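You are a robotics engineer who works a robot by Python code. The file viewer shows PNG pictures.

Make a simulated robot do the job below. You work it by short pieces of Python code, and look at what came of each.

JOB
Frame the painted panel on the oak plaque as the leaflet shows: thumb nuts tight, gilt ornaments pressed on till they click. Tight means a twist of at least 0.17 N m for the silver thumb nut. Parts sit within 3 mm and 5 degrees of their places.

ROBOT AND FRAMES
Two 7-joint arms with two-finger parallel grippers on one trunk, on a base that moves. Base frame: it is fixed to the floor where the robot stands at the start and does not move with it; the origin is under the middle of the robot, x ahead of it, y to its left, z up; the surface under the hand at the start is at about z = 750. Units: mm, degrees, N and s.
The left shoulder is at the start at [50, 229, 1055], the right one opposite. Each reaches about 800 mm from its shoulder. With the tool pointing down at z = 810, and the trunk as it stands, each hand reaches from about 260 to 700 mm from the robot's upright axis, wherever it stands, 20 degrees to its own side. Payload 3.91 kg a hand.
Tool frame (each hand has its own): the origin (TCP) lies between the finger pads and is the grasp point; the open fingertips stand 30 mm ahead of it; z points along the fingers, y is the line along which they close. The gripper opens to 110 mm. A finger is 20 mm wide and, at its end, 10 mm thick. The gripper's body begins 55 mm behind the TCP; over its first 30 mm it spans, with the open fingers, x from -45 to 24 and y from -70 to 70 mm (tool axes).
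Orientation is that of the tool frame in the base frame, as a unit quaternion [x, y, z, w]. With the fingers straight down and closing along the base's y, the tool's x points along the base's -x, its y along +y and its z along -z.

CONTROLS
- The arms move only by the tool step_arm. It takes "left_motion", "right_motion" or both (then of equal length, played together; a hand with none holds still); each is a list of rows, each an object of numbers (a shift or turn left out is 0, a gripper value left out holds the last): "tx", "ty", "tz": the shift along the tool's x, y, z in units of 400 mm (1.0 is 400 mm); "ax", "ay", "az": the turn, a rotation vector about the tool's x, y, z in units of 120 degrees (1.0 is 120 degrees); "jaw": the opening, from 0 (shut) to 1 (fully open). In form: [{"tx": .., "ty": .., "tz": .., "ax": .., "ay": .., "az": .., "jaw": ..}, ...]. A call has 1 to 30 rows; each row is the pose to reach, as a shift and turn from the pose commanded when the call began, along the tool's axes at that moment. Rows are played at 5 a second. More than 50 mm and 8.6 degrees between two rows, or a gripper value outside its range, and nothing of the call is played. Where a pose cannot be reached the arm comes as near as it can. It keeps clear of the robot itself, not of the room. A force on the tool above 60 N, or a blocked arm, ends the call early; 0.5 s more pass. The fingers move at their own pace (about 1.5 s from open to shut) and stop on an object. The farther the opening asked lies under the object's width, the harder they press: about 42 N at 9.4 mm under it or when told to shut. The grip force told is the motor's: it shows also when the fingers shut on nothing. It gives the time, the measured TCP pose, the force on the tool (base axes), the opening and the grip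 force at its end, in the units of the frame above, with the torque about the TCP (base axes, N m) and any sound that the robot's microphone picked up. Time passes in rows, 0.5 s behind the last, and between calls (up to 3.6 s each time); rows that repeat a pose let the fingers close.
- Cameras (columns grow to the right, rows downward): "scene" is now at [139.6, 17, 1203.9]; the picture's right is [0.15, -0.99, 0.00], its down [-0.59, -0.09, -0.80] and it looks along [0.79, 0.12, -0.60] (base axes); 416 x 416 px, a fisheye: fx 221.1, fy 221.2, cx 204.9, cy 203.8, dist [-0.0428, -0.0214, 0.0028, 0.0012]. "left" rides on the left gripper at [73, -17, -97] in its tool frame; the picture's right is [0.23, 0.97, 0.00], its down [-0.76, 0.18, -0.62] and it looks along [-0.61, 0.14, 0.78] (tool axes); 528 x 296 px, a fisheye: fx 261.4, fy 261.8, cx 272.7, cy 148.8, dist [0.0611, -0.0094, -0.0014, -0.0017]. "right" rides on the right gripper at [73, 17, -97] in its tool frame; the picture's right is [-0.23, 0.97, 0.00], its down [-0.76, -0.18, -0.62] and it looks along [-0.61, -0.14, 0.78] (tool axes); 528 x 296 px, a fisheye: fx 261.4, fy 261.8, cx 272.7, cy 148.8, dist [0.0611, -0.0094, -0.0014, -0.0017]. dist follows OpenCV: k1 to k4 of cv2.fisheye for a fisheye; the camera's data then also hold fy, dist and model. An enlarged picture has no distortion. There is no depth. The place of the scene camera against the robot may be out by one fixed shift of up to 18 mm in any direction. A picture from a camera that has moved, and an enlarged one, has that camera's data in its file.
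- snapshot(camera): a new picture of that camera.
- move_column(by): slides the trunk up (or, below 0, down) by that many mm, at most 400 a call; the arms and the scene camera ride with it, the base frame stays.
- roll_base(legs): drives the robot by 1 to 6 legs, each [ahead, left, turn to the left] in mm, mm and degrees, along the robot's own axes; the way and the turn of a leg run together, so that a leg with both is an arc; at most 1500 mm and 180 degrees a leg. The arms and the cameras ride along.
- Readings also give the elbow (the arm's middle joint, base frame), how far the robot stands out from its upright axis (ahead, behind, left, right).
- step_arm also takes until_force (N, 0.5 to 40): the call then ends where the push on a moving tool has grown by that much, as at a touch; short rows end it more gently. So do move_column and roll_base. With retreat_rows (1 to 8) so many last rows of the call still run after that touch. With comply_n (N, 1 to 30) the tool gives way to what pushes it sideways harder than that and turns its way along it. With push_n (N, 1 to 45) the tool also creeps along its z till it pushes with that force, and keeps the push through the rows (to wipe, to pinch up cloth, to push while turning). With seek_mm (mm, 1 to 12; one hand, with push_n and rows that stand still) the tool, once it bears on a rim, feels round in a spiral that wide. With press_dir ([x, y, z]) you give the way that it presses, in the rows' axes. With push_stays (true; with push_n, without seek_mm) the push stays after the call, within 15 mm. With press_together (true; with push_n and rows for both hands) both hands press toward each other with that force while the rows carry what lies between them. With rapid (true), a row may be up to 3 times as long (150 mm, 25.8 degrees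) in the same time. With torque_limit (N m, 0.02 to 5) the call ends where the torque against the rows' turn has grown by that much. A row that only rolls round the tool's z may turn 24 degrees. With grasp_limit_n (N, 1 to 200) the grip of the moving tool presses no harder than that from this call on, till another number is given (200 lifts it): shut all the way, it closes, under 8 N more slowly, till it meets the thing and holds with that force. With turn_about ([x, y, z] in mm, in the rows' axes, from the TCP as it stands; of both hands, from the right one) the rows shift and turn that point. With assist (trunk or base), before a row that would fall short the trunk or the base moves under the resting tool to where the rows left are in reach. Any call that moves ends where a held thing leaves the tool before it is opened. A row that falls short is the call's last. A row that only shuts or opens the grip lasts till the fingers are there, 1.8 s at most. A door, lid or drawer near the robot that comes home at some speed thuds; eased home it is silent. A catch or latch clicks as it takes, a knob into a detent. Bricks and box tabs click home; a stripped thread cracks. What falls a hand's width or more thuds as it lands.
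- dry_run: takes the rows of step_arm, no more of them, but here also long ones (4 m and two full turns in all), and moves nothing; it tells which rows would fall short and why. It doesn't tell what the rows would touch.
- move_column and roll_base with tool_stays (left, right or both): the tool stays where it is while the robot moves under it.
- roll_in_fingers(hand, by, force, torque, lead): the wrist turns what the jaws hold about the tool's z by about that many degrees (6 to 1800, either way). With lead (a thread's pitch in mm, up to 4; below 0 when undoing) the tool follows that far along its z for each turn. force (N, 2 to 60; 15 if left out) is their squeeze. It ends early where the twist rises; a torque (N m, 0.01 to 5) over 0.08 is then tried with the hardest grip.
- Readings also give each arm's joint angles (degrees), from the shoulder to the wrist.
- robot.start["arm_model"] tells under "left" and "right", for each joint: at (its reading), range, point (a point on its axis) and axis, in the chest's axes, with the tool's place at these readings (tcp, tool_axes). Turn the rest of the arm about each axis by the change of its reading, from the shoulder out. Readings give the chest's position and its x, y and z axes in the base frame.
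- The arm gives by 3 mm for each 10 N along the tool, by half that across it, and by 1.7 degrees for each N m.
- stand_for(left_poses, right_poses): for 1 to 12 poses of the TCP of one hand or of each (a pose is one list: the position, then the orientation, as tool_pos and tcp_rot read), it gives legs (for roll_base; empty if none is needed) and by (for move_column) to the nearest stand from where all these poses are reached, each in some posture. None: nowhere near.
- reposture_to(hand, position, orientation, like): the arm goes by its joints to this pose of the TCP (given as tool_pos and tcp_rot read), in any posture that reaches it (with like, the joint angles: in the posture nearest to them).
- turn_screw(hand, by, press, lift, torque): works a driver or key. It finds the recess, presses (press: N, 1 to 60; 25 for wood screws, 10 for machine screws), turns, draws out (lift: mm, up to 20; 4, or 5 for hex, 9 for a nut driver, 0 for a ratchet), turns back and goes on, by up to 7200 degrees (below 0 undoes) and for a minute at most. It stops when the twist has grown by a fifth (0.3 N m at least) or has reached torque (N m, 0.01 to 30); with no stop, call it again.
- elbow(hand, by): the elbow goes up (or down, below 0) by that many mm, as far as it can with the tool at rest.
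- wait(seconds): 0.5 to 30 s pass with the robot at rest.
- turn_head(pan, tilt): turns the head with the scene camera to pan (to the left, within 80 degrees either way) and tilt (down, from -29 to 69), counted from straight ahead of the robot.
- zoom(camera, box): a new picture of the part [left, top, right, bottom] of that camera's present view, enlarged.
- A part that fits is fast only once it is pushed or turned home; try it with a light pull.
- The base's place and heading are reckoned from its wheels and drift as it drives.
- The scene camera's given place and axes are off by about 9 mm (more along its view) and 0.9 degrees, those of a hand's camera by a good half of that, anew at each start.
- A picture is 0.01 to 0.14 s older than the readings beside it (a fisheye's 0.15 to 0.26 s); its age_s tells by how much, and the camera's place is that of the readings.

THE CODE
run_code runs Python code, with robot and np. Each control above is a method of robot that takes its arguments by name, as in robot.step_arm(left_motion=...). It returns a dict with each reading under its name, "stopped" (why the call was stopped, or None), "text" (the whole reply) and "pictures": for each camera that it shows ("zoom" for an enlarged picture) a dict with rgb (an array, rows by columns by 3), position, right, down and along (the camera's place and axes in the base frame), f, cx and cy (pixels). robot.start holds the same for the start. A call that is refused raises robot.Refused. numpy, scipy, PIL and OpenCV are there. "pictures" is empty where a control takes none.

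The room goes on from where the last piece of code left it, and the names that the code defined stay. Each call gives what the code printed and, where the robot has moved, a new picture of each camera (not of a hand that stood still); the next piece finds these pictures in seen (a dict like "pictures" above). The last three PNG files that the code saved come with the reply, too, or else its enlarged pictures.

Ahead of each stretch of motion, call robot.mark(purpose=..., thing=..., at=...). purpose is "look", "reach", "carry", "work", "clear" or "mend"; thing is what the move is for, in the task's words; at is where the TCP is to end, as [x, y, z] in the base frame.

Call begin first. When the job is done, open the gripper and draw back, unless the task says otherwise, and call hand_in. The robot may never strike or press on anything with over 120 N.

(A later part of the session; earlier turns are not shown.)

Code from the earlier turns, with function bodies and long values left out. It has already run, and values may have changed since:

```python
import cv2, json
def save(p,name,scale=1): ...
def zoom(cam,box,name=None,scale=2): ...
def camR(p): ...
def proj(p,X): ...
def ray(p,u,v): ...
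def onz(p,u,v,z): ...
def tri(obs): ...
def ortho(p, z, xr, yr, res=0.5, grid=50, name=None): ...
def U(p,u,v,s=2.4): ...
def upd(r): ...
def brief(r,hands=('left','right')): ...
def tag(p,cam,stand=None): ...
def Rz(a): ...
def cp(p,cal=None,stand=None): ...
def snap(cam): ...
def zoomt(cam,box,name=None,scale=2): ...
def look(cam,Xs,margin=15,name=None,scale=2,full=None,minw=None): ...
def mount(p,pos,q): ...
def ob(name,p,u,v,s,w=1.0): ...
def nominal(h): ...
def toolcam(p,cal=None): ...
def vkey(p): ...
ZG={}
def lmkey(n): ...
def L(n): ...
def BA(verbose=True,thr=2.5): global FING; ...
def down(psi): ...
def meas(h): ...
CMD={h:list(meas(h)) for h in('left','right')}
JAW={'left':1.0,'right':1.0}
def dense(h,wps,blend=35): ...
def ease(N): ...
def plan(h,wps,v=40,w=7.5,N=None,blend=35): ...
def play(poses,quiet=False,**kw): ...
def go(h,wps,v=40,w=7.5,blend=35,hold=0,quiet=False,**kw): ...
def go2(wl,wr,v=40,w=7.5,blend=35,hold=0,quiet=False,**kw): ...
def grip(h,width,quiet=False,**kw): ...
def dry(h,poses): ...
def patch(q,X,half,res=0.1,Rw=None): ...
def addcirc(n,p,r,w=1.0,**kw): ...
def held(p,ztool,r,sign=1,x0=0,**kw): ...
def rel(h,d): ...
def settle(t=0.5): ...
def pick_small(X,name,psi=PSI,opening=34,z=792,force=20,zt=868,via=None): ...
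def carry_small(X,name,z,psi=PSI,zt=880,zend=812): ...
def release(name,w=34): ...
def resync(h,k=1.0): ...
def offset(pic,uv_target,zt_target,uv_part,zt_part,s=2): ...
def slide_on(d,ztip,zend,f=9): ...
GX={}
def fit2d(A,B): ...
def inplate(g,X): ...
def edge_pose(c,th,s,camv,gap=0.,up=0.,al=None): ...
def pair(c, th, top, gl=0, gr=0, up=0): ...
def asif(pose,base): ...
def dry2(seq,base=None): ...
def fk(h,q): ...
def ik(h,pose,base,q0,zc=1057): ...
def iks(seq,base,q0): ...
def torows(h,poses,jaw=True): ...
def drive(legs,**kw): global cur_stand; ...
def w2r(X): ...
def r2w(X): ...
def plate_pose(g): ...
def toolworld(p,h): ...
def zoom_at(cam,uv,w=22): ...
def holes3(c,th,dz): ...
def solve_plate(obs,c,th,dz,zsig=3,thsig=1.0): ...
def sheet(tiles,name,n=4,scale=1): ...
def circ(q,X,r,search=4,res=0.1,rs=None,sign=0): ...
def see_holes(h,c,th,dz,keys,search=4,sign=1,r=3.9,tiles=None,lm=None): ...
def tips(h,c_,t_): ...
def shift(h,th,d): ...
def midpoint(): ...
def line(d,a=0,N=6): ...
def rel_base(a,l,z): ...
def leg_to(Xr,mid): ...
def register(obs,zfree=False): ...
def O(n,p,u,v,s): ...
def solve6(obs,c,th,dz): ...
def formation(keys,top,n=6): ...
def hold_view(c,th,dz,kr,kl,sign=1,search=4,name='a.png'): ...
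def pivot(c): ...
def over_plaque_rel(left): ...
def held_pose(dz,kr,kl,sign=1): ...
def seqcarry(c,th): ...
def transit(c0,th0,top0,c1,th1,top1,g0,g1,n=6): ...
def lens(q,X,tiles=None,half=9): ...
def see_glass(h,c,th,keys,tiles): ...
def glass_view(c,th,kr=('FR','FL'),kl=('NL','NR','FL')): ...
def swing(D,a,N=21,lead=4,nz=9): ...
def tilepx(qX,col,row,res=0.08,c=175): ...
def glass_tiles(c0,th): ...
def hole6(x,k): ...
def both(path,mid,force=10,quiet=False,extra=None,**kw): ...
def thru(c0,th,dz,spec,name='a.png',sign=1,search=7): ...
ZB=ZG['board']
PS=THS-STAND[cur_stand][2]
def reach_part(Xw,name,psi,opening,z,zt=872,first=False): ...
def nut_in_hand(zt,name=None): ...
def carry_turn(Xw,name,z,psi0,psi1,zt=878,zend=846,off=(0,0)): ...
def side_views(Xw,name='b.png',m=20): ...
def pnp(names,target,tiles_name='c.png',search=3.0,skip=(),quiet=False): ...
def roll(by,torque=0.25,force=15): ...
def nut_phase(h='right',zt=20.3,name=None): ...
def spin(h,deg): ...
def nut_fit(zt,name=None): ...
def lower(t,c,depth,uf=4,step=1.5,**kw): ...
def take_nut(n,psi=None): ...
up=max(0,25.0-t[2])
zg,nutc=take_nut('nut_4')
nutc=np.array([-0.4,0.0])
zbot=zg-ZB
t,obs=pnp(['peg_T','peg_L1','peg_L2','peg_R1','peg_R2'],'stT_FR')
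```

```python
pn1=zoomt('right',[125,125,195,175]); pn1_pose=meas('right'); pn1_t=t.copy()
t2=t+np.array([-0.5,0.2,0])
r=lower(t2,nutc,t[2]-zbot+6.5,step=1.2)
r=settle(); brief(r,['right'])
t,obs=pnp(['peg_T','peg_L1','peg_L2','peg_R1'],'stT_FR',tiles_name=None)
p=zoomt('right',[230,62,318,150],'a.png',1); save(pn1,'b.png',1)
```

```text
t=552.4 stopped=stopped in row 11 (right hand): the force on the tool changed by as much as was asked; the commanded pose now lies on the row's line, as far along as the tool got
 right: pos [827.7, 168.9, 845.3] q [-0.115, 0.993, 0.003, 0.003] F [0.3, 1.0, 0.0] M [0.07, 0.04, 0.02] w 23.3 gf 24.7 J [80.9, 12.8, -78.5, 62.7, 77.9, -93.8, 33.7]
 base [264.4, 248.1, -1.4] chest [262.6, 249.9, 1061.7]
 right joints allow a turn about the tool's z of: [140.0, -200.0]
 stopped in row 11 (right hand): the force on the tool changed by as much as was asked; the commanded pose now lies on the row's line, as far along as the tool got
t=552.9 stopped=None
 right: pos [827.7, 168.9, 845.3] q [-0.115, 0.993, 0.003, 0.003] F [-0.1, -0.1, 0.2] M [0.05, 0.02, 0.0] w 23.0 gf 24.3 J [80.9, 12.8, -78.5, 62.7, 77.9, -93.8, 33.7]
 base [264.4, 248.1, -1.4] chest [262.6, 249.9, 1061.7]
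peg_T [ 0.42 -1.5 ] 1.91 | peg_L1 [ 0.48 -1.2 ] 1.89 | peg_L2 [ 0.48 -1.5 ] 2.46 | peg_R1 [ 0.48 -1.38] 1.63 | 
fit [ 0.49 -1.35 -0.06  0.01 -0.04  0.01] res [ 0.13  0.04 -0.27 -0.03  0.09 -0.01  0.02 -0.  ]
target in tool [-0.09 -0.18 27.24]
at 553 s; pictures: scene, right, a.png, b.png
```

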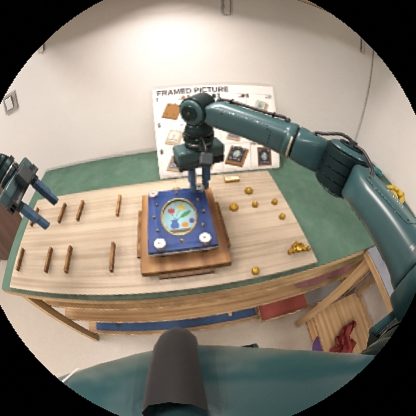

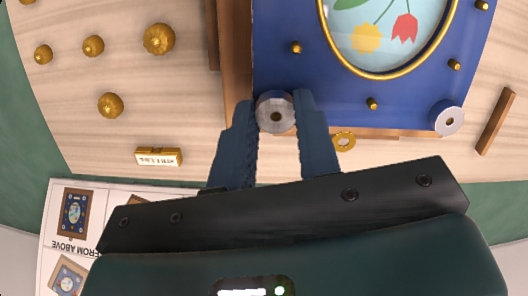

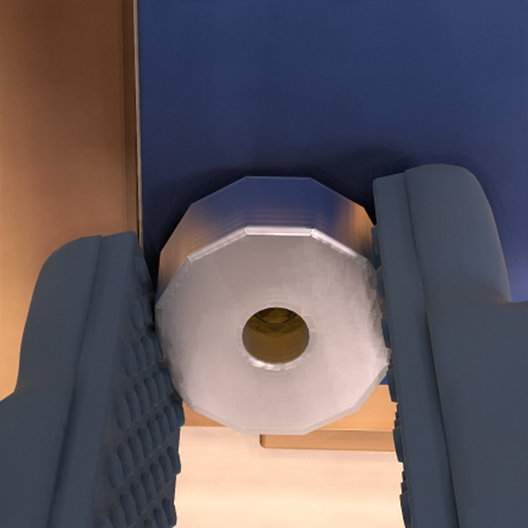

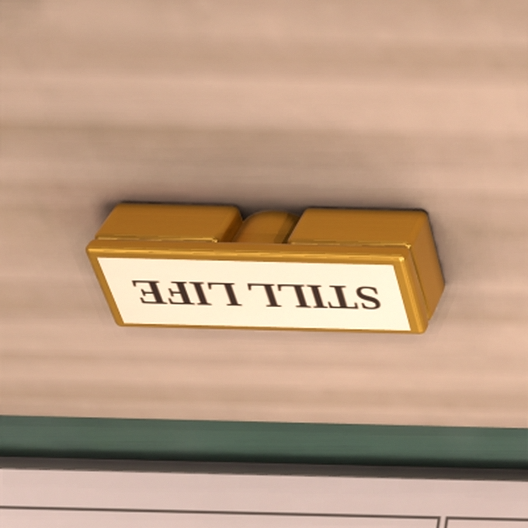

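```python
pn2=zoomt('right',[125,130,195,180]); pn2_pose=meas('right')
p=CMD['right'][0]; robot.mark(purpose='work',thing='silver thumb nut',at=[float(p[0]),float(p[1]),843.0])
r=roll(1800)
t,obs=pnp(['peg_T','peg_L1','peg_L2','peg_L3','peg_R1','peg_R2','peg_R3'],'stT_FR')
print('tips above mat',t[2]+8.5-30)
```

```text
time_s: 611.9
right_tool_pos: [827.2, 170.3, 841.3]
right_tcp_rot: [0.948, 0.318, 0.0, 0.001]
right_force: [0.6, 0.9, 0.0]
right_mean force: [-0.18, -0.03, -0.16]
right_moment: [0.01, -0.02, -0.01]
right_gripper_width: 36.1
right_finger_force: 0.0
right_joint angles: [59.1, -3.4, -29.4, 62.1, 26.0, -115.9, 172.1]
fingers rolled: 851.0
strokes: 7
peg_T [0.78 0.12] 2.12 | peg_L1 [ 1.14 -0.48] 2.29 | peg_L2 [ 1.86 -0.9 ] 2.67 | peg_L3 [ 2.64 -0.6 ] 2.3 | peg_R1 [-1.02 -2.99] 1.42 | peg_R2 [2.4  2.28] 1.3 | peg_R3 [-2.76 -2.04] 0.32 | 
fit [-0.47  0.5  -1.88  0.02 -0.11 -0.06] res [-0.01  0.1   0.17 -0.02 -0.24 -0.09  0.06  0.05 -2.95 -2.78  1.08  0.72]
target in tool [ 0.17 -0.53 25.05]
tips above mat 3.550194782170067
at 612 s; pictures: scene, right, c.png
```

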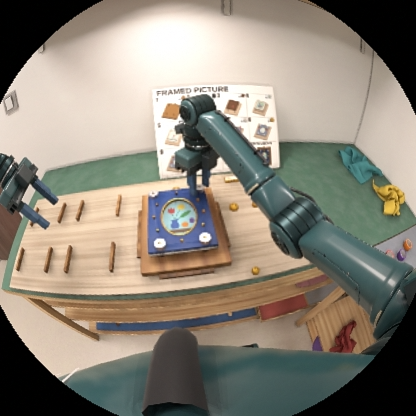

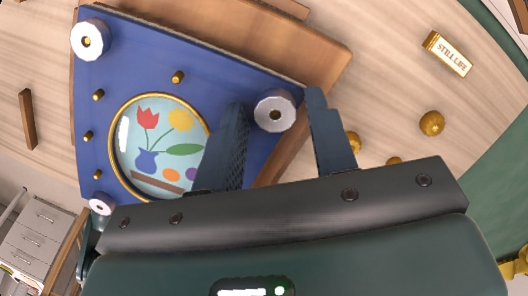

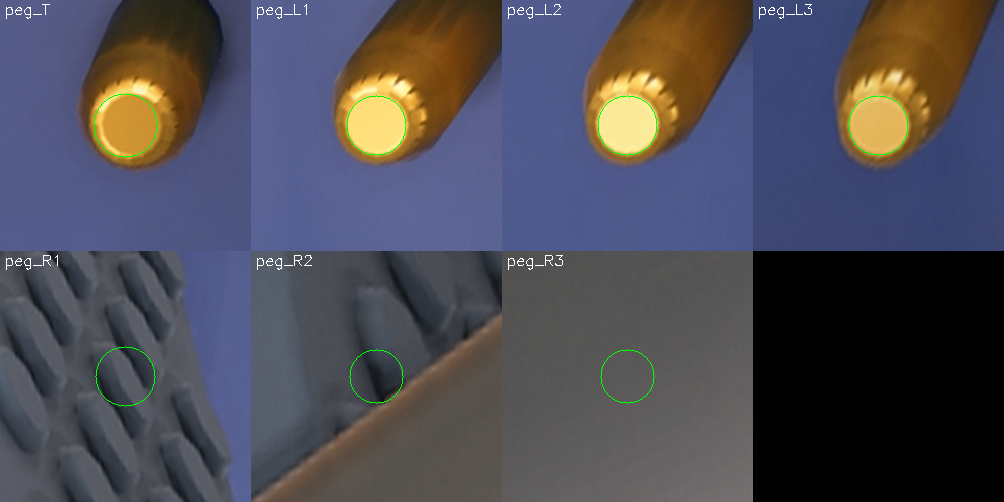

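```python
t,obs=pnp(['peg_T','peg_L1','peg_L2','peg_L3'],'stT_FR',tiles_name=None)
pn3=zoomt('right',[410,18,486,88],'b.png',1); pn3_pose=meas('right'); pn3_obs=obs
r=roll(1080)
```

```text
peg_T [0.78 0.12] 2.13 | peg_L1 [ 1.14 -0.48] 2.29 | peg_L2 [ 1.86 -0.9 ] 2.67 | peg_L3 [ 2.64 -0.6 ] 2.34 | 
fit [-0.31  0.55 -1.79 -0.03 -0.07 -0.01] res [-0.03  0.02  0.14 -0.05 -0.23 -0.07  0.1   0.12]
target in tool [ 0.31 -0.46 24.96]
time_s: 655.6
right_tool_pos: [829.0, 168.7, 841.6]
right_tcp_rot: [0.952, 0.305, -0.001, -0.005]
right_force: [-6.4, 0.0, 1.0]
right_moment: [-0.06, 0.12, 0.03]
right_gripper_width: 24.2
right_finger_force: 12.9
right_joint angles: [59.4, -3.9, -28.7, 60.6, 25.7, -115.2, 172.9]
fingers rolled: 131.0
strokes: 7
stopped: the arm has no room for the strokes
at 656 s; pictures: scene, right, b.png
```

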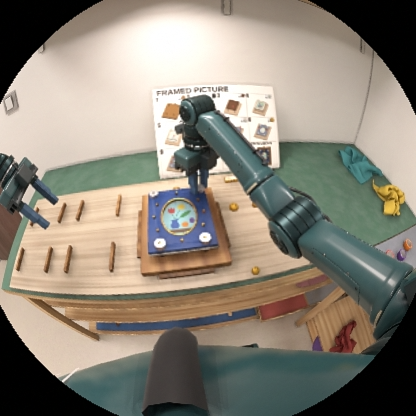

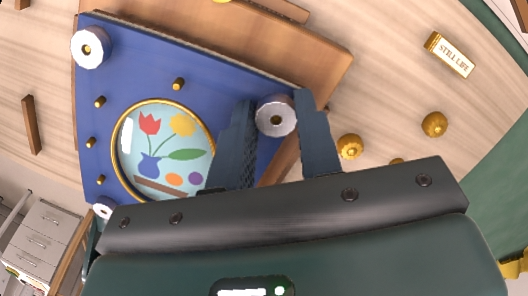

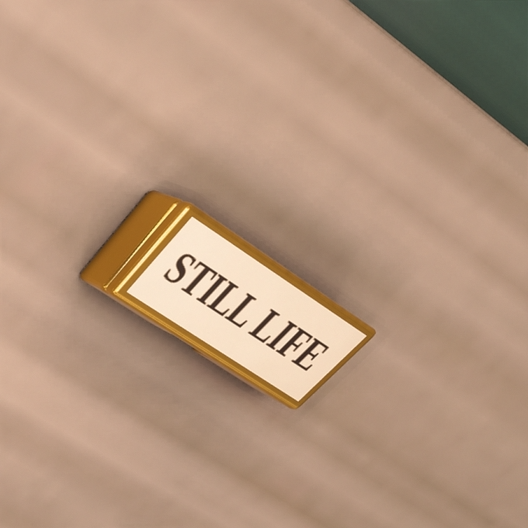

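```python
print(r['text'])
am=robot.start['arm_model']['right']
for j in am['joints'] if 'joints' in am else am: print(j if not isinstance(j,dict) else (j.get('at'),j.get('range')))
P,R=meas('right')
for d in (-30,-60,-90,-120,-150,-180,-240):
    print(d, robot.dry_run(right_motion=[{'az':d/120*f} for f in (0.25,0.5,0.75,1.0)])['text'])
```

```text
time_s: 655.6
left_tool_pos: [710.3, 524.1, 937.3]
left_tcp_rot: [0.698, 0.674, -0.169, 0.173]
left_force: [-0.3, -0.3, -0.4]
left_moment: [0.01, 0.0, 0.01]
left_gripper_width: 59.6
left_finger_force: 0.1
left_joint angles: [67.5, 66.6, -53.7, 101.3, 107.5, -90.8, -55.8]
left_elbow: [457.5, 752.5, 1022.4]
right_tool_pos: [829.0, 168.7, 841.6]
right_tcp_rot: [0.952, 0.305, -0.001, -0.005]
right_force: [-6.4, 0.0, 1.0]
right_moment: [-0.06, 0.12, 0.03]
right_gripper_width: 24.2
right_finger_force: 12.9
right_joint angles: [59.4, -3.9, -28.7, 60.6, 25.7, -115.2, 172.9]
right_elbow: [582.1, 41.8, 918.6]
trunk travel left (down, up): [-282.0, 221.0]
robot x, y, heading: [264.3, 248.1, -1.4]
stands out: [665.0, 295.0, 576.0, 295.0]
chest position: [262.1, 250.0, 1061.2]
chest axes: [[0.9996, -0.0276, 0.0006], [0.0276, 0.9996, -0.0001], [-0.0006, 0.0001, 1.0]]
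head pan, tilt: [-10.1, 45.1]
fingers rolled: 131.0
strokes: 7
stopped: the arm has no room for the strokes
at
range
point
axis
slides
tcp
tool_axes
-30 every row is in reach
-60 every row is in reach
-90 every row is in reach
-120 every row is in reach
-150 every row is in reach
-180 every row is in reach
-240 every row is in reach
at 656 s; pictures: scene
```

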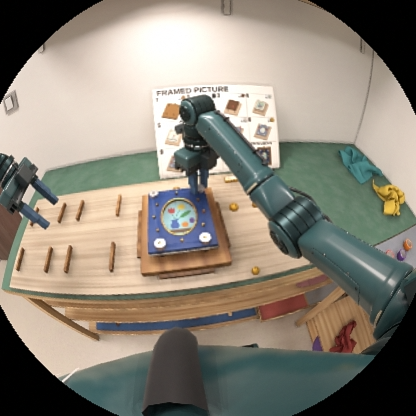

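```python
print(am['range'])
p=CMD['right'][0]; robot.mark(purpose='work',thing='silver thumb nut',at=[827.3,170.5,842.5])
r=grip('right',37,quiet=True); r=settle(); brief(r,['right']); resync('right')
X,ph=nut_fit(meas('right')[0][2]-822.5-(-1.5),'a.png')
t,obs=pnp(['peg_T','peg_L1','peg_L2','peg_L3'],'stT_FR',tiles_name=None)
```

```text
[[-66.0, 170.0], [-23.0, 147.0], [-147.0, 147.0], [2.0, 144.0], [-164.0, 164.0], [-115.0, 115.0], [-172.0, 172.0]]
t=657.1 stopped=None
 right: pos [828.9, 168.7, 841.7] q [0.952, 0.305, -0.002, -0.006] F [0.2, 0.2, 0.9] M [0.01, -0.02, 0.01] w 37.1 gf 0.0 J [59.3, -3.9, -28.6, 60.9, 25.7, -115.3, 173.0]
 base [264.4, 248.1, -1.4] chest [262.6, 249.9, 1061.2]
nut: hole [-2.35 -0.75] outline [-2.2  -0.45 -1.5  11.85] score 2.82
peg_T [-1.14 -2.22] 2.07 | peg_L1 [-1.44 -1.74] 2.31 | peg_L2 [-1.56 -1.86] 2.6 | peg_L3 [-1.8  -1.74] 2.28 | 
fit [-0.75 -2.32  0.72  0.02 -0.   -0.02] res [-0.1   0.01  0.12 -0.05 -0.13 -0.01  0.08  0.04]
target in tool [-2.21 -0.38 22.85]
at 657 s; pictures: scene, right, a.png
```

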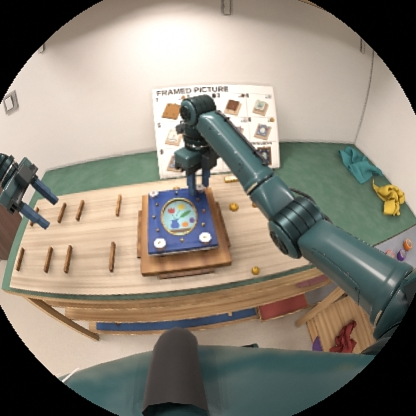

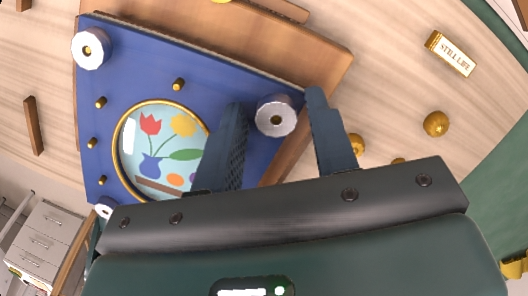

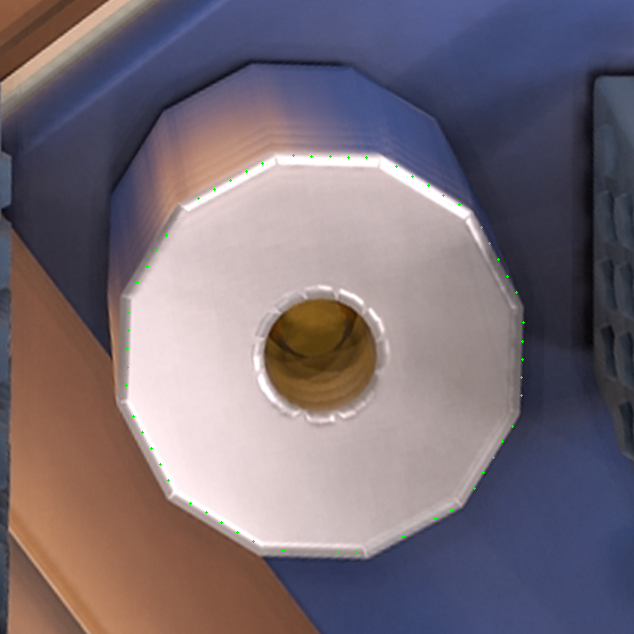

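```python
rows=[{'az':-22.5*(i+1)/120,'tx':-1.0*(i+1)/8/400,'tz':-2.0*min(1,(i+1)/2)/400,'jaw':39/110} for i in range(8)]
r=upd(robot.step_arm(right_motion=rows)); brief(r,['right']); print(r['right_elbow'])
if not r['stopped']:
    r=upd(robot.elbow(hand='right',by=110)); brief(r,['right']); print(r['right_elbow'])
r=settle(); resync('right'); JAW['right']=39/110
t,obs=pnp(['peg_T','peg_L1','peg_L2','peg_R1'],'stT_FR')
X,ph=nut_fit(t[2]-4.3,'a.png')
```

```text
t=659.2 stopped=None
 right: pos [830.4, 169.1, 844.2] q [-0.305, 0.952, 0.004, 0.001] F [0.2, 0.0, -0.5] M [0.02, 0.01, 0.03] w 38.8 gf 0.0 J [69.7, 7.9, -56.2, 61.6, 57.1, -104.8, 6.0]
 base [264.4, 248.1, -1.4] chest [262.5, 249.9, 1061.6]
 right joints allow a turn about the tool's z of: [170.0, -180.0]
[599.9, -15.1, 962.1]
t=660.9 stopped=None
 right: pos [830.5, 169.4, 844.6] q [-0.303, 0.953, 0.005, 0.0] F [0.2, -0.1, 0.3] M [-0.01, 0.01, 0.0] w 38.8 gf 0.0 J [94.0, 12.3, -103.0, 61.6, 99.8, -80.9, 11.4]
 base [264.4, 248.1, -1.4] chest [261.4, 250.2, 1060.0]
[612.5, -34.3, 1076.9]
peg_T [ 2.28 -0.18] 1.97 | peg_L1 [1.68 0.72] 1.82 | peg_L2 [1.08 0.54] 2.2 | peg_R1 [ 1.74 -1.08] 1.78 | 
fit [ 1.23 -1.59  2.    0.03 -0.05  0.05] res [ 0.02 -0.05 -0.18 -0.05  0.08  0.03  0.07  0.03]
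target in tool [ 1.88  0.3  24.27]
nut: hole [1.45 0.75] outline [ 2.05  0.6  -1.5  11.85] score 2.13
at 661 s; pictures: scene, right, c.png, a.png
```

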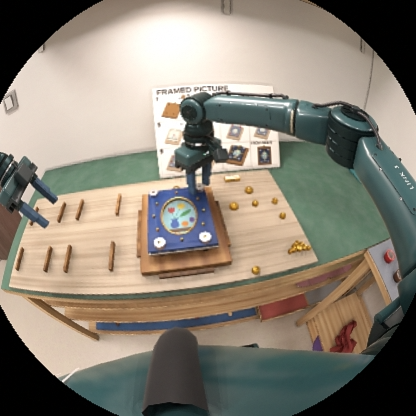

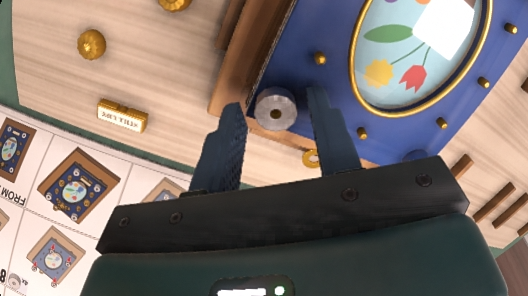

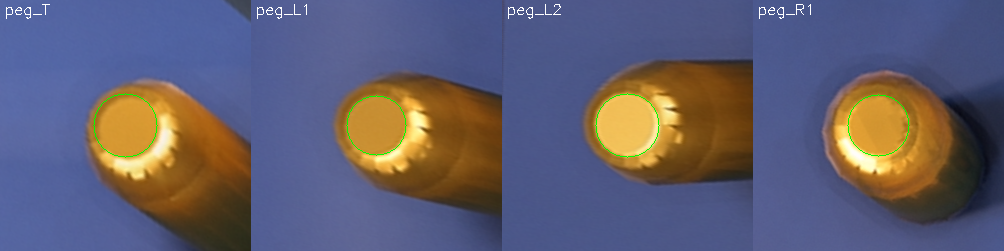

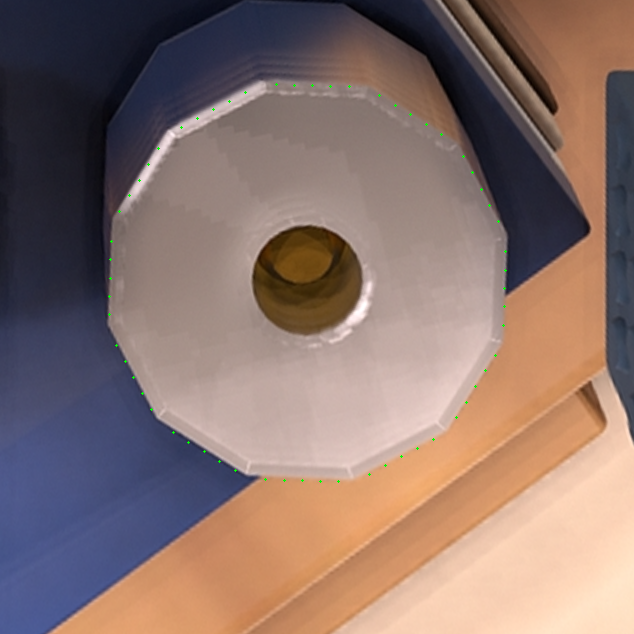

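```python
P=rel('right',[1.8,0.5,-1.0])
r=play({'right':[(P,CMD['right'][1],32/110)]},quiet=True)
r=roll(900)
```

```text
time_s: 718.0
right_tool_pos: [827.6, 168.9, 843.4]
right_tcp_rot: [0.066, 0.998, 0.003, -0.003]
right_force: [0.5, 0.3, 0.8]
right_mean force: [-0.14, 0.22, -0.13]
right_moment: [-0.04, -0.01, 0.04]
right_gripper_width: 38.5
right_finger_force: 0.2
right_joint angles: [70.9, 8.6, -58.1, 61.9, 59.3, -104.6, 50.0]
fingers rolled: 639.0
strokes: 7
stopped: the twist at the wrist rose to the torque asked for
at 718 s; pictures: scene, right
```

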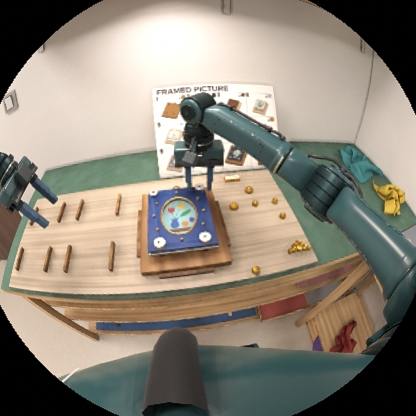

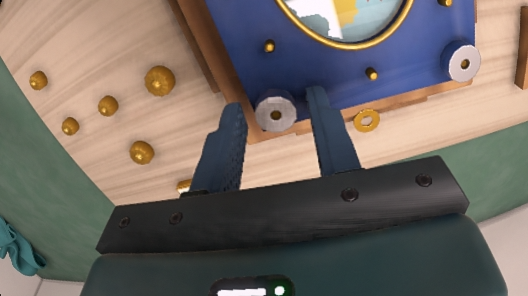

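```python
t,obs=pnp(['peg_T','peg_L1','peg_R1'],'stT_FR',tiles_name=None)
X,ph=nut_fit(t[2]-2.9,'a.png')
p1=zoomt('right',[135,58,185,108]); p2=zoomt('right',[118,130,166,178]); p3=zoomt('right',[88,86,128,126]); p4=zoomt('right',[20,60,60,100])
sheet([p['rgb'] for p in (p1,p2,p3,p4)],'b.png') 
print(GX)
```

```text
peg_T [ 0.36 -1.68] 2.16 | peg_L1 [ 0.42 -0.78] 2.0 | peg_R1 [-1.02  0.54] 1.59 | 
fit [-0.37 -0.47 -1.2   0.06 -0.01 -0.55] res [ 1.03 -1.1  -0.05  0.03 -0.32  0.69]
target in tool [ 0.43  0.71 26.48]
nut: hole [-1.45 -0.05] outline [-0.85 -0.05  7.5  12.  ] score 2.21
{'crestL': array([613.69, -12.85, 769.12]), 'crestR': array([608.36, -66.4 , 769.51]), 'crestTop': array([630.2 , -41.44, 769.48]), 'crestC': array([616.37, -40.24, 772.34]), 'ros1': array([588.8 ,  85.89, 772.15]), 'ros2': array([724.35, -42.08, 772.03]), 'ros3': array([781.19, -43.68, 772.88]), 'ros4': array([783.74,  17.84, 772.91]), 'big1': array([786.04,  79.31, 772.64]), 'big2': array([841.18,  15.62, 772.41]), 'nameL': array([894.17,  75.63, 778.19])}
at 718 s; pictures: a.png
```

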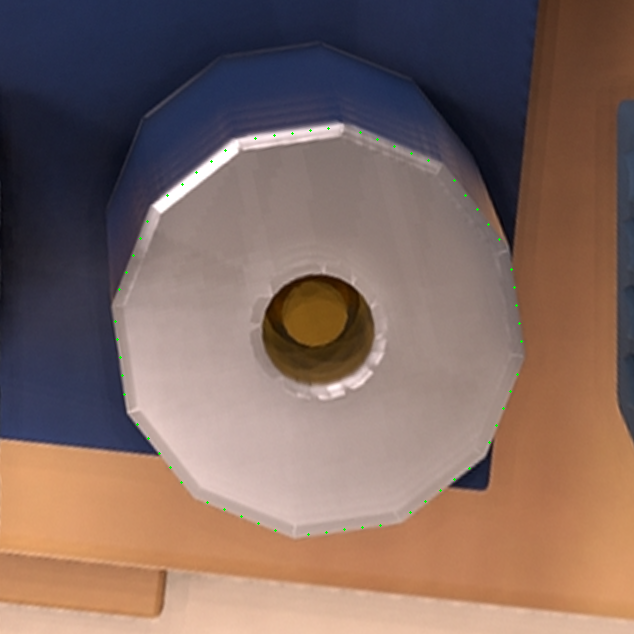

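```python
sheet([p['rgb'] for p in (p1,p2,p3,p4)],'b.png',n=2)
t,obs=pnp(['peg_T','peg_L1','peg_R1'],'stT_FR',tiles_name='c.png')
```

```text
peg_T [ 0.3  -1.68] 2.16 | peg_L1 [ 0.42 -0.78] 2.01 | peg_R1 [-1.08  0.54] 1.61 | 
fit [-0.42 -0.48 -1.2   0.06 -0.01 -0.58] res [ 1.02 -1.05 -0.05  0.03 -0.31  0.71]
target in tool [ 0.48  0.68 26.48]
at 718 s; pictures: b.png, c.png
```

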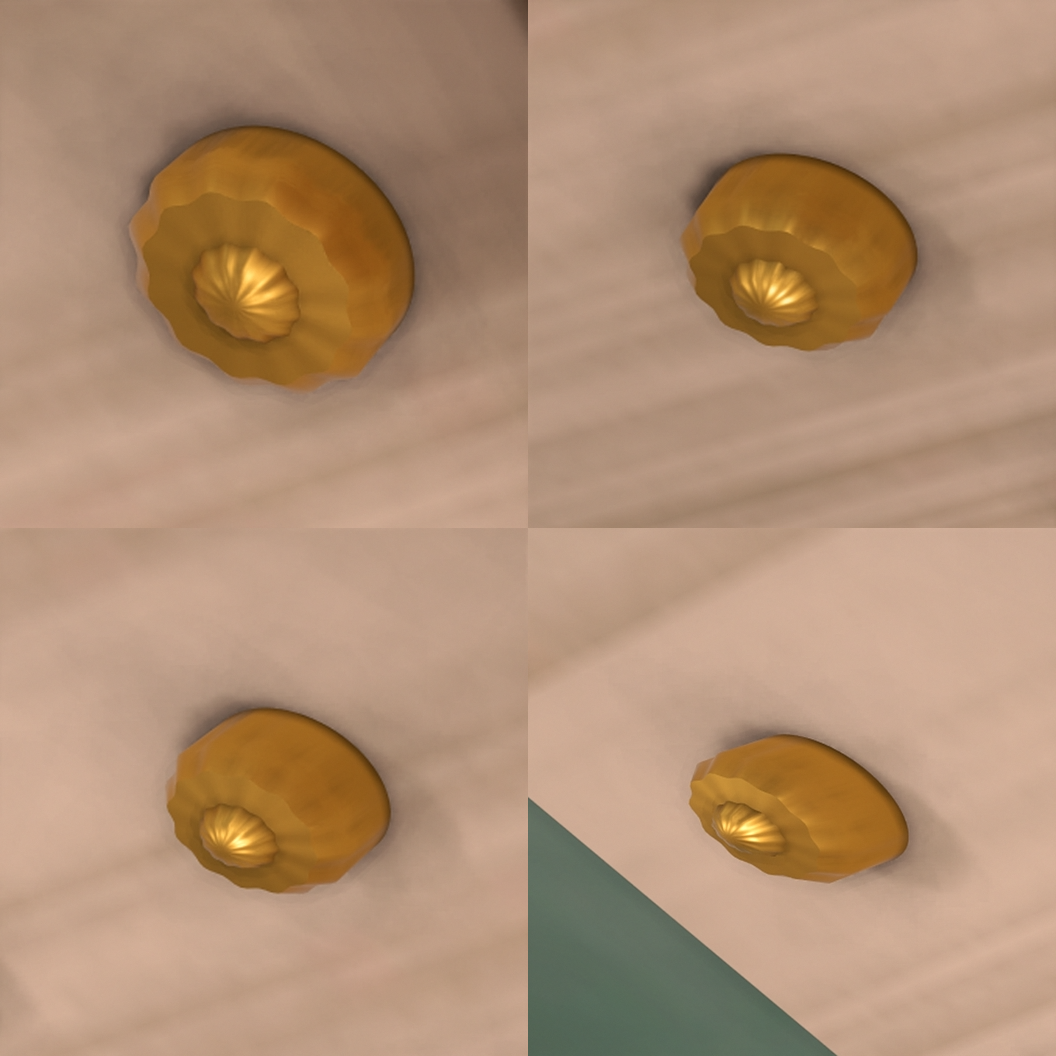

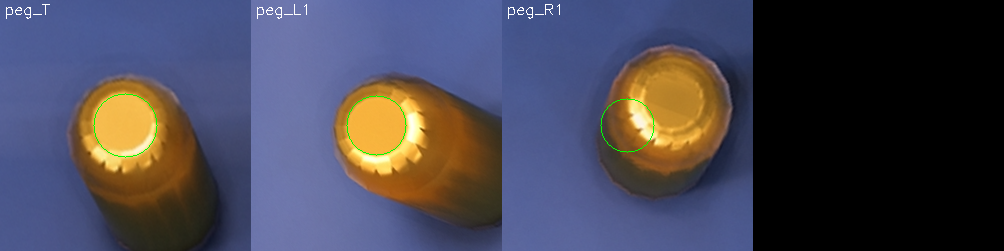

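```python
pl=look('left',[L('peg_L2'),L('peg_L1'),L('peg_L3'),L('peg_R2')],margin=10,name='a.png',scale=2)
pr=zoomt('right',[255,0,425,85],'b.png',2)
q=toolworld(pr,'right')
im,d=patch(q,w2r([785,231,811]),70,0.15); save(im,'c.png',1)
```

```text
at 718 s; pictures: a.png, b.png, c.png
```

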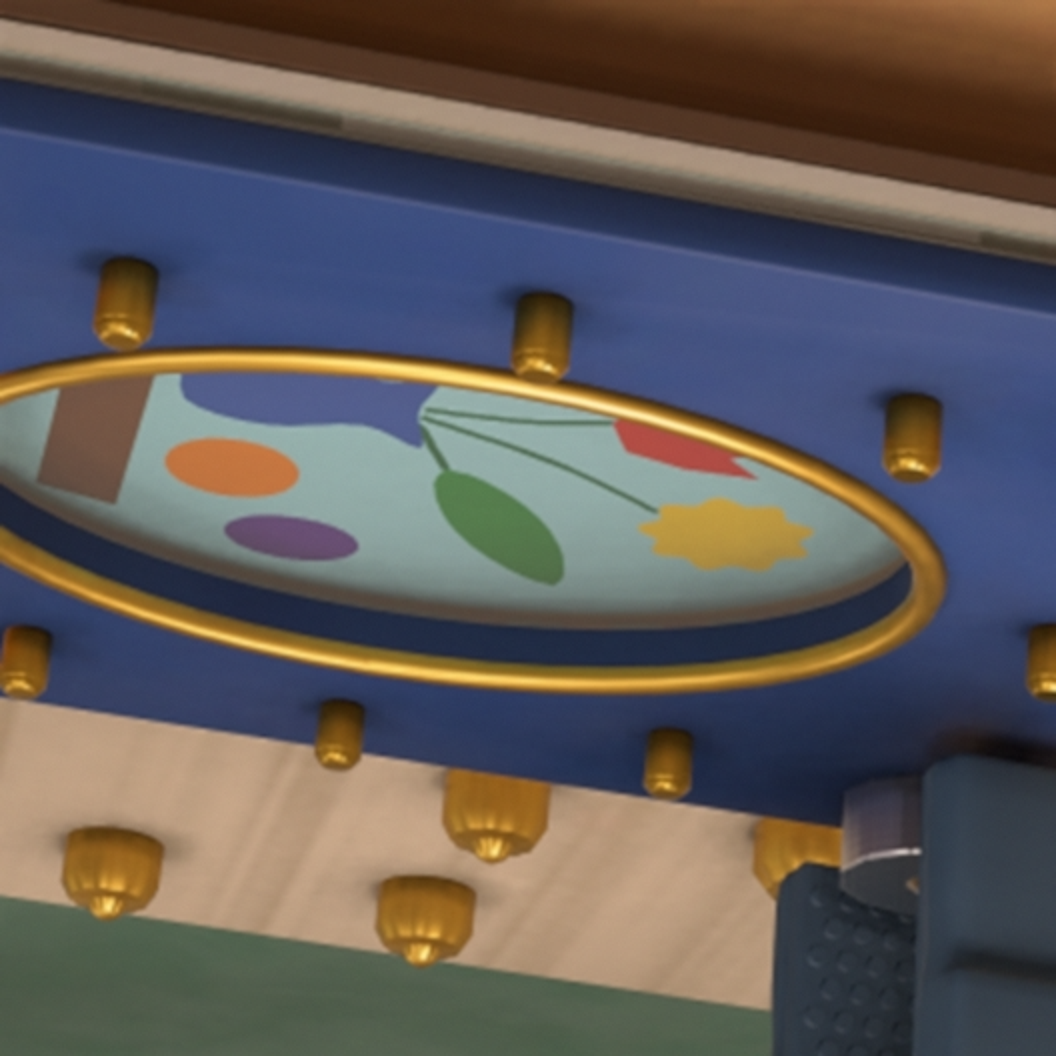

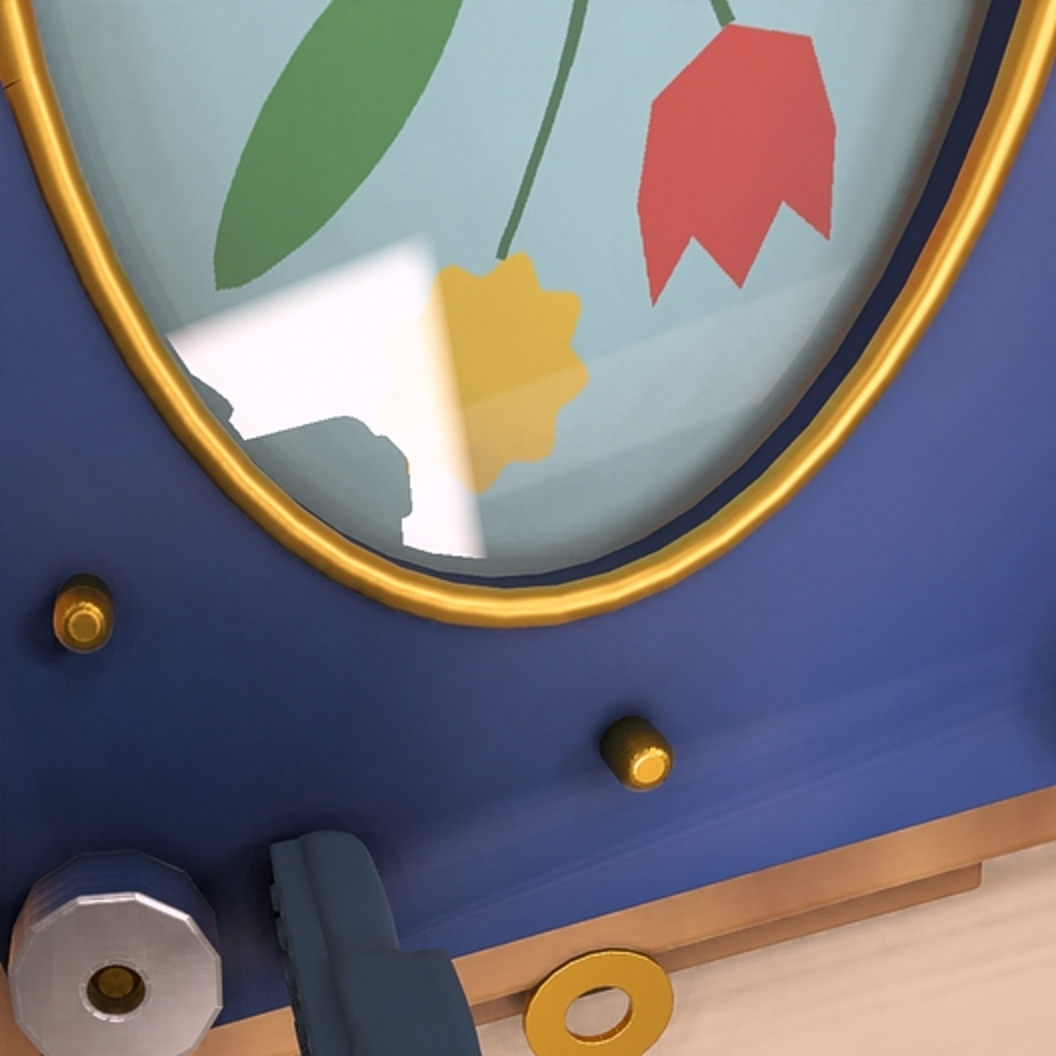

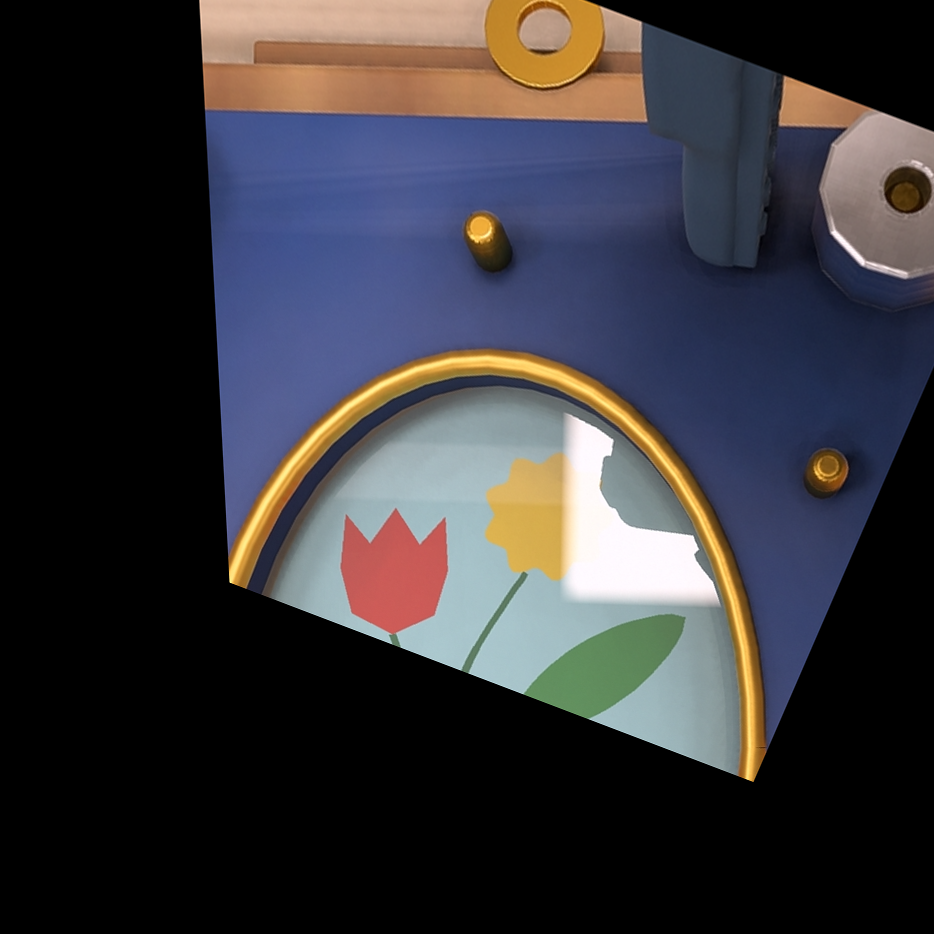

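```python
print(dry('right',[(w2r(GX['big1'])*[1,1,0]+[0,0,876],down(PS+40)),(w2r(GX['big1'])*[1,1,0]+[0,0,791],down(PS+90)),(w2r(L('peg_L2'))*[1,1,0]+[0,0,876],down(PS+90)),(w2r(L('peg_L2'))*[1,1,0]+[0,0,842],down(PS+90))])['text'])
def yaw_now():
    x=CMD['right'][1].apply([1,0,0]); return (np.degrees(np.arctan2(-x[1],-x[0])))
def reach2(Xw,name,psi,opening,z,zt=876,open0=None):
    h='right'; X=w2r(Xw); p=CMD[h][0]; psi0=yaw_now(); d=psi-psi0
    robot.mark(purpose='reach',thing=name,at=[float(X[0]),float(X[1]),float(z)])
    a=np.array([p[0],p[1],max(zt,p[2])]); b_=np.array([X[0],X[1],zt-5])
    wps=[(a,None,open0),((a+b_)/2,down(psi0+0.45*d),opening),(b_,down(psi0+0.85*d),opening),([X[0],X[1],z+22],down(psi),opening),([X[0],X[1],z],down(psi),opening)]
    r=go(h,wps,quiet=True,blend=20,v=36,w=8.2)
    if r['stopped']: brief(r,[h]); raise RuntimeError('stopped')
    r=settle(); brief(r,[h]); return r
print(yaw_now(),PS)
r=reach2(GX['big1'],'big gilt rosette',PS+90,45,ZB+35.5)
p=zoomt('right',[230,62,318,150],'a.png',1.5)
```

```text
every row is in reach
every row is in reach
-7.566158525319301 -1.6216330531487237
t=722.0 stopped=None
 right: pos [795.2, 79.5, 791.3] q [-0.699, 0.715, 0.0, -0.003] F [-0.1, 0.4, -0.5] M [0.01, -0.02, -0.03] w 45.3 gf 0.1 J [68.8, 27.9, -70.7, 77.9, 69.9, -94.7, -44.2]
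 base [264.4, 248.1, -1.4] chest [261.5, 249.1, 1060.7]
at 722 s; pictures: scene, right, a.png
```

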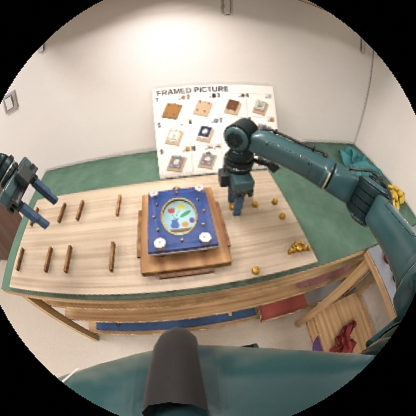

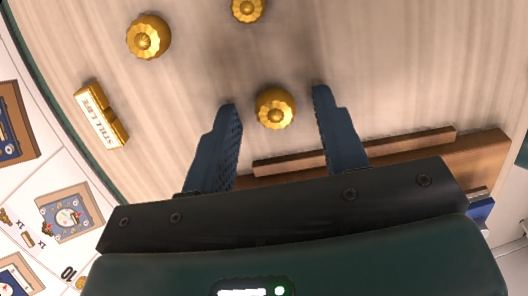

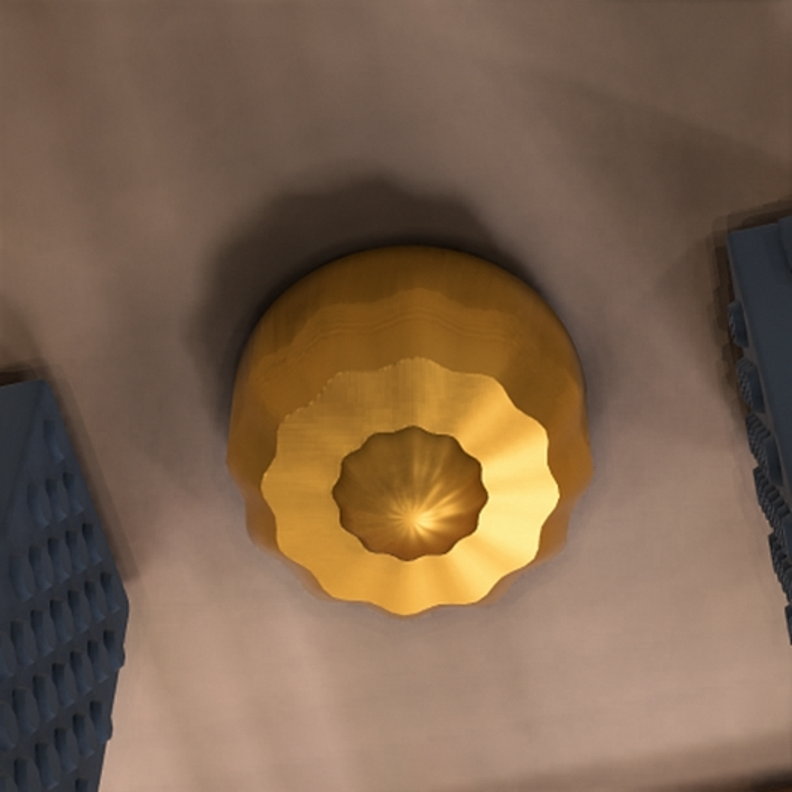

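```python
tc=toolcam(p); zb=meas('right')[0][2]-ZB
def cfit(P):
    P=np.array(P)[:,:2]; A=np.c_[2*P,np.ones(len(P))]; s=np.linalg.lstsq(A,(P**2).sum(1),rcond=None)[0]; return s[:2],np.sqrt(s[2]+s[:2]@s[:2])
base=[(262,316),(300,279),(350,254),(410,245),(470,255),(520,283),(556,325),(240,360),(577,375)]
c,r0=cfit([onz(*U(tc,u,v,1.5),zb-0.7) for u,v in base]); print('base',c,r0,zb)
rim=[(415,358),(410,616),(261,487),(559,495),(492,375),(546,427),(541,557),(485,601),(334,598),(279,550),(282,420),(337,372)]
for h in (9,10,11,12,13): print(h,cfit([onz(*U(tc,u,v,1.5),zb-h) for u,v in rim]))
knob=[(414,426),(410,560),(332,492),(488,495)]
for h in (10,11,12,13): print('knob',h,cfit([onz(*U(tc,u,v,1.5),zb-h) for u,v in knob]))
for h in (13,14,15,16): print('apex',h,onz(*U(tc,415,521,1.5),zb-h))
print(onz(*U(tc,226,465,1.5),zb-8),onz(*U(tc,594,470,1.5),zb-8))
pn4=zoomt('right',[66,72,140,156],'b.png',1.5); pn4_pose=meas('right')
```

```text
base [ 0.93 -0.08] 11.995095776262948 33.260367630970336
9 (array([-1.16, -0.21]), np.float64(10.201739776561649))
10 (array([-0.57, -0.08]), np.float64(10.12449558203303))
11 (array([0.02, 0.05]), np.float64(10.047251387504406))
12 (array([0.61, 0.19]), np.float64(9.970007192975787))
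13 (array([1.2 , 0.32]), np.float64(9.892762998447164))
knob 10 (array([-0.73, -0.21]), np.float64(5.234969384651635))
knob 11 (array([-0.14, -0.08]), np.float64(5.195029518983954))
knob 12 (array([0.45, 0.06]), np.float64(5.15508965331628))
knob 13 (array([1.04, 0.19]), np.float64(5.1151497876485985))
apex 13 [-1.03  0.06 20.26]
apex 14 [-0.42  0.2  19.26]
apex 15 [ 0.19  0.33 18.26]
apex 16 [ 0.8   0.47 17.26]
[  3.13 -12.1   25.26] [-2.84 12.08 25.26]
at 722 s; pictures: b.png
```

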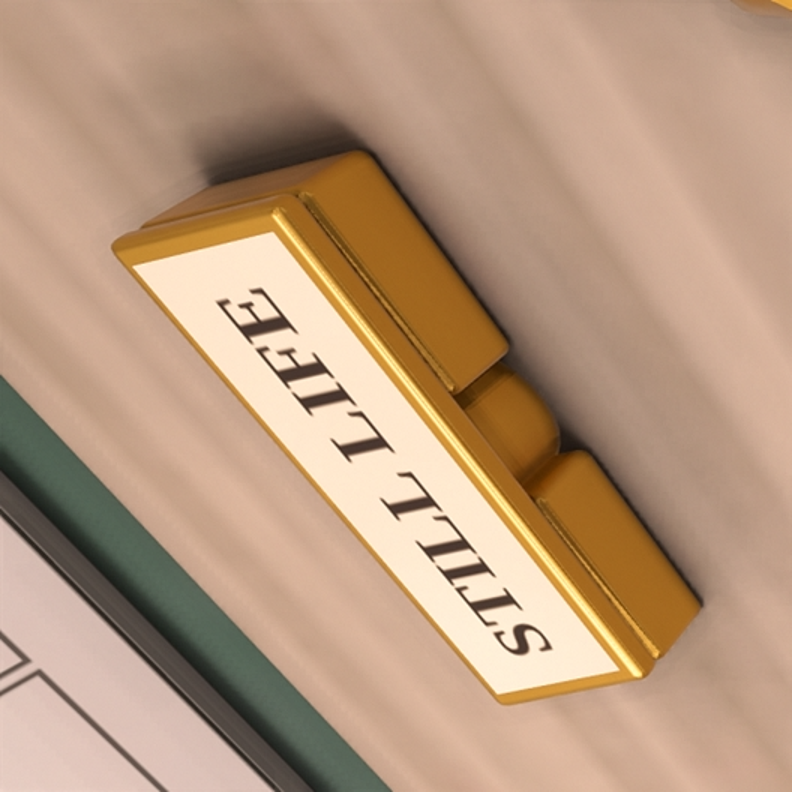

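```python
def ros_fit(zb,r0,name=None,search=7):
    """base outline (camera side) and scalloped top rim of a rosette, in the tool frame"""
    p=zoomt('right',[230,62,318,150]); tc=toolcam(p); res=0.07
    im,d=patch(tc,np.array([0,0,zb-0.7]),r0+search+2,res); f=im.astype(np.float32)+8
    gold=cv2.GaussianBlur((f[...,0]-f[...,2])/(f[...,0]+f[...,2]),(0,0),1.5); c=len(d)//2
    ang=np.radians(np.arange(-45,71,2.5))
    def sc(x,y,r):
        def S(rr): return cv2.remap(gold,(c-(y+rr*np.sin(ang))/res).astype(np.float32)[None],(c-(x+rr*np.cos(ang))/res).astype(np.float32)[None],cv2.INTER_LINEAR)[0]
        return np.clip(S(r-0.3)-S(r+0.3),-0.1,0.25).mean()
    b=max((sc(x,y,r0),x,y) for x in np.arange(-search,search,0.25) for y in np.arange(-search,search,0.25))
    b=max((sc(x,y,r0),x,y) for x in b[1]+np.arange(-.4,.41,0.05) for y in b[2]+np.arange(-.4,.41,0.05))
    print('rosette base',np.round(b[1:],2),'score',round(float(b[0]),3))
    if name:
        o=cv2.resize(p['rgb'],None,fx=1.5,fy=1.5,interpolation=cv2.INTER_CUBIC); a=np.linspace(0,2*np.pi,60)
        for rr,h,col in ((r0,0.7,(0,255,0)),(r0*10/12,12.3,(255,0,0)),(0.01,16,(0,0,255))):
            for u,v in proj(tc,np.c_[b[1]+rr*np.cos(a),b[2]+rr*np.sin(a),np.full(60,zb-h)]): cv2.circle(o,(int(round((u+.5)*1.5-.5)),int(round((v+.5)*1.5-.5))),1,col,-1)
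        save(o,name,1)
    return np.array(b[1:])
c=ros_fit(zb,12.0,'b.png')
P=rel('right',[c[0],c[1],1.0])
r=play({'right':[(P,CMD['right'][1],31/110)]},quiet=True)
r=grip('right',0,grasp_limit_n=40,quiet=True); r=settle(); brief(r,['right'])
zb=meas('right')[0][2]-ZB; c=ros_fit(zb,12.0,'a.png',3); print(zb)
```

```text
rosette base [1.1  0.25] score 0.25
t=723.8 stopped=None
 right: pos [795.2, 79.6, 791.3] q [-0.699, 0.715, 0.0, -0.003] F [-0.7, -0.5, 0.3] M [0.0, 0.01, -0.01] w 23.0 gf 42.5 J [68.8, 27.9, -70.7, 77.9, 69.9, -94.7, -44.2]
 base [264.4, 248.1, -1.4] chest [261.5, 249.1, 1060.7]
rosette base [1.3 0.1] score 0.243
33.260367630970336
at 724 s; pictures: scene, right, b.png, a.png
```

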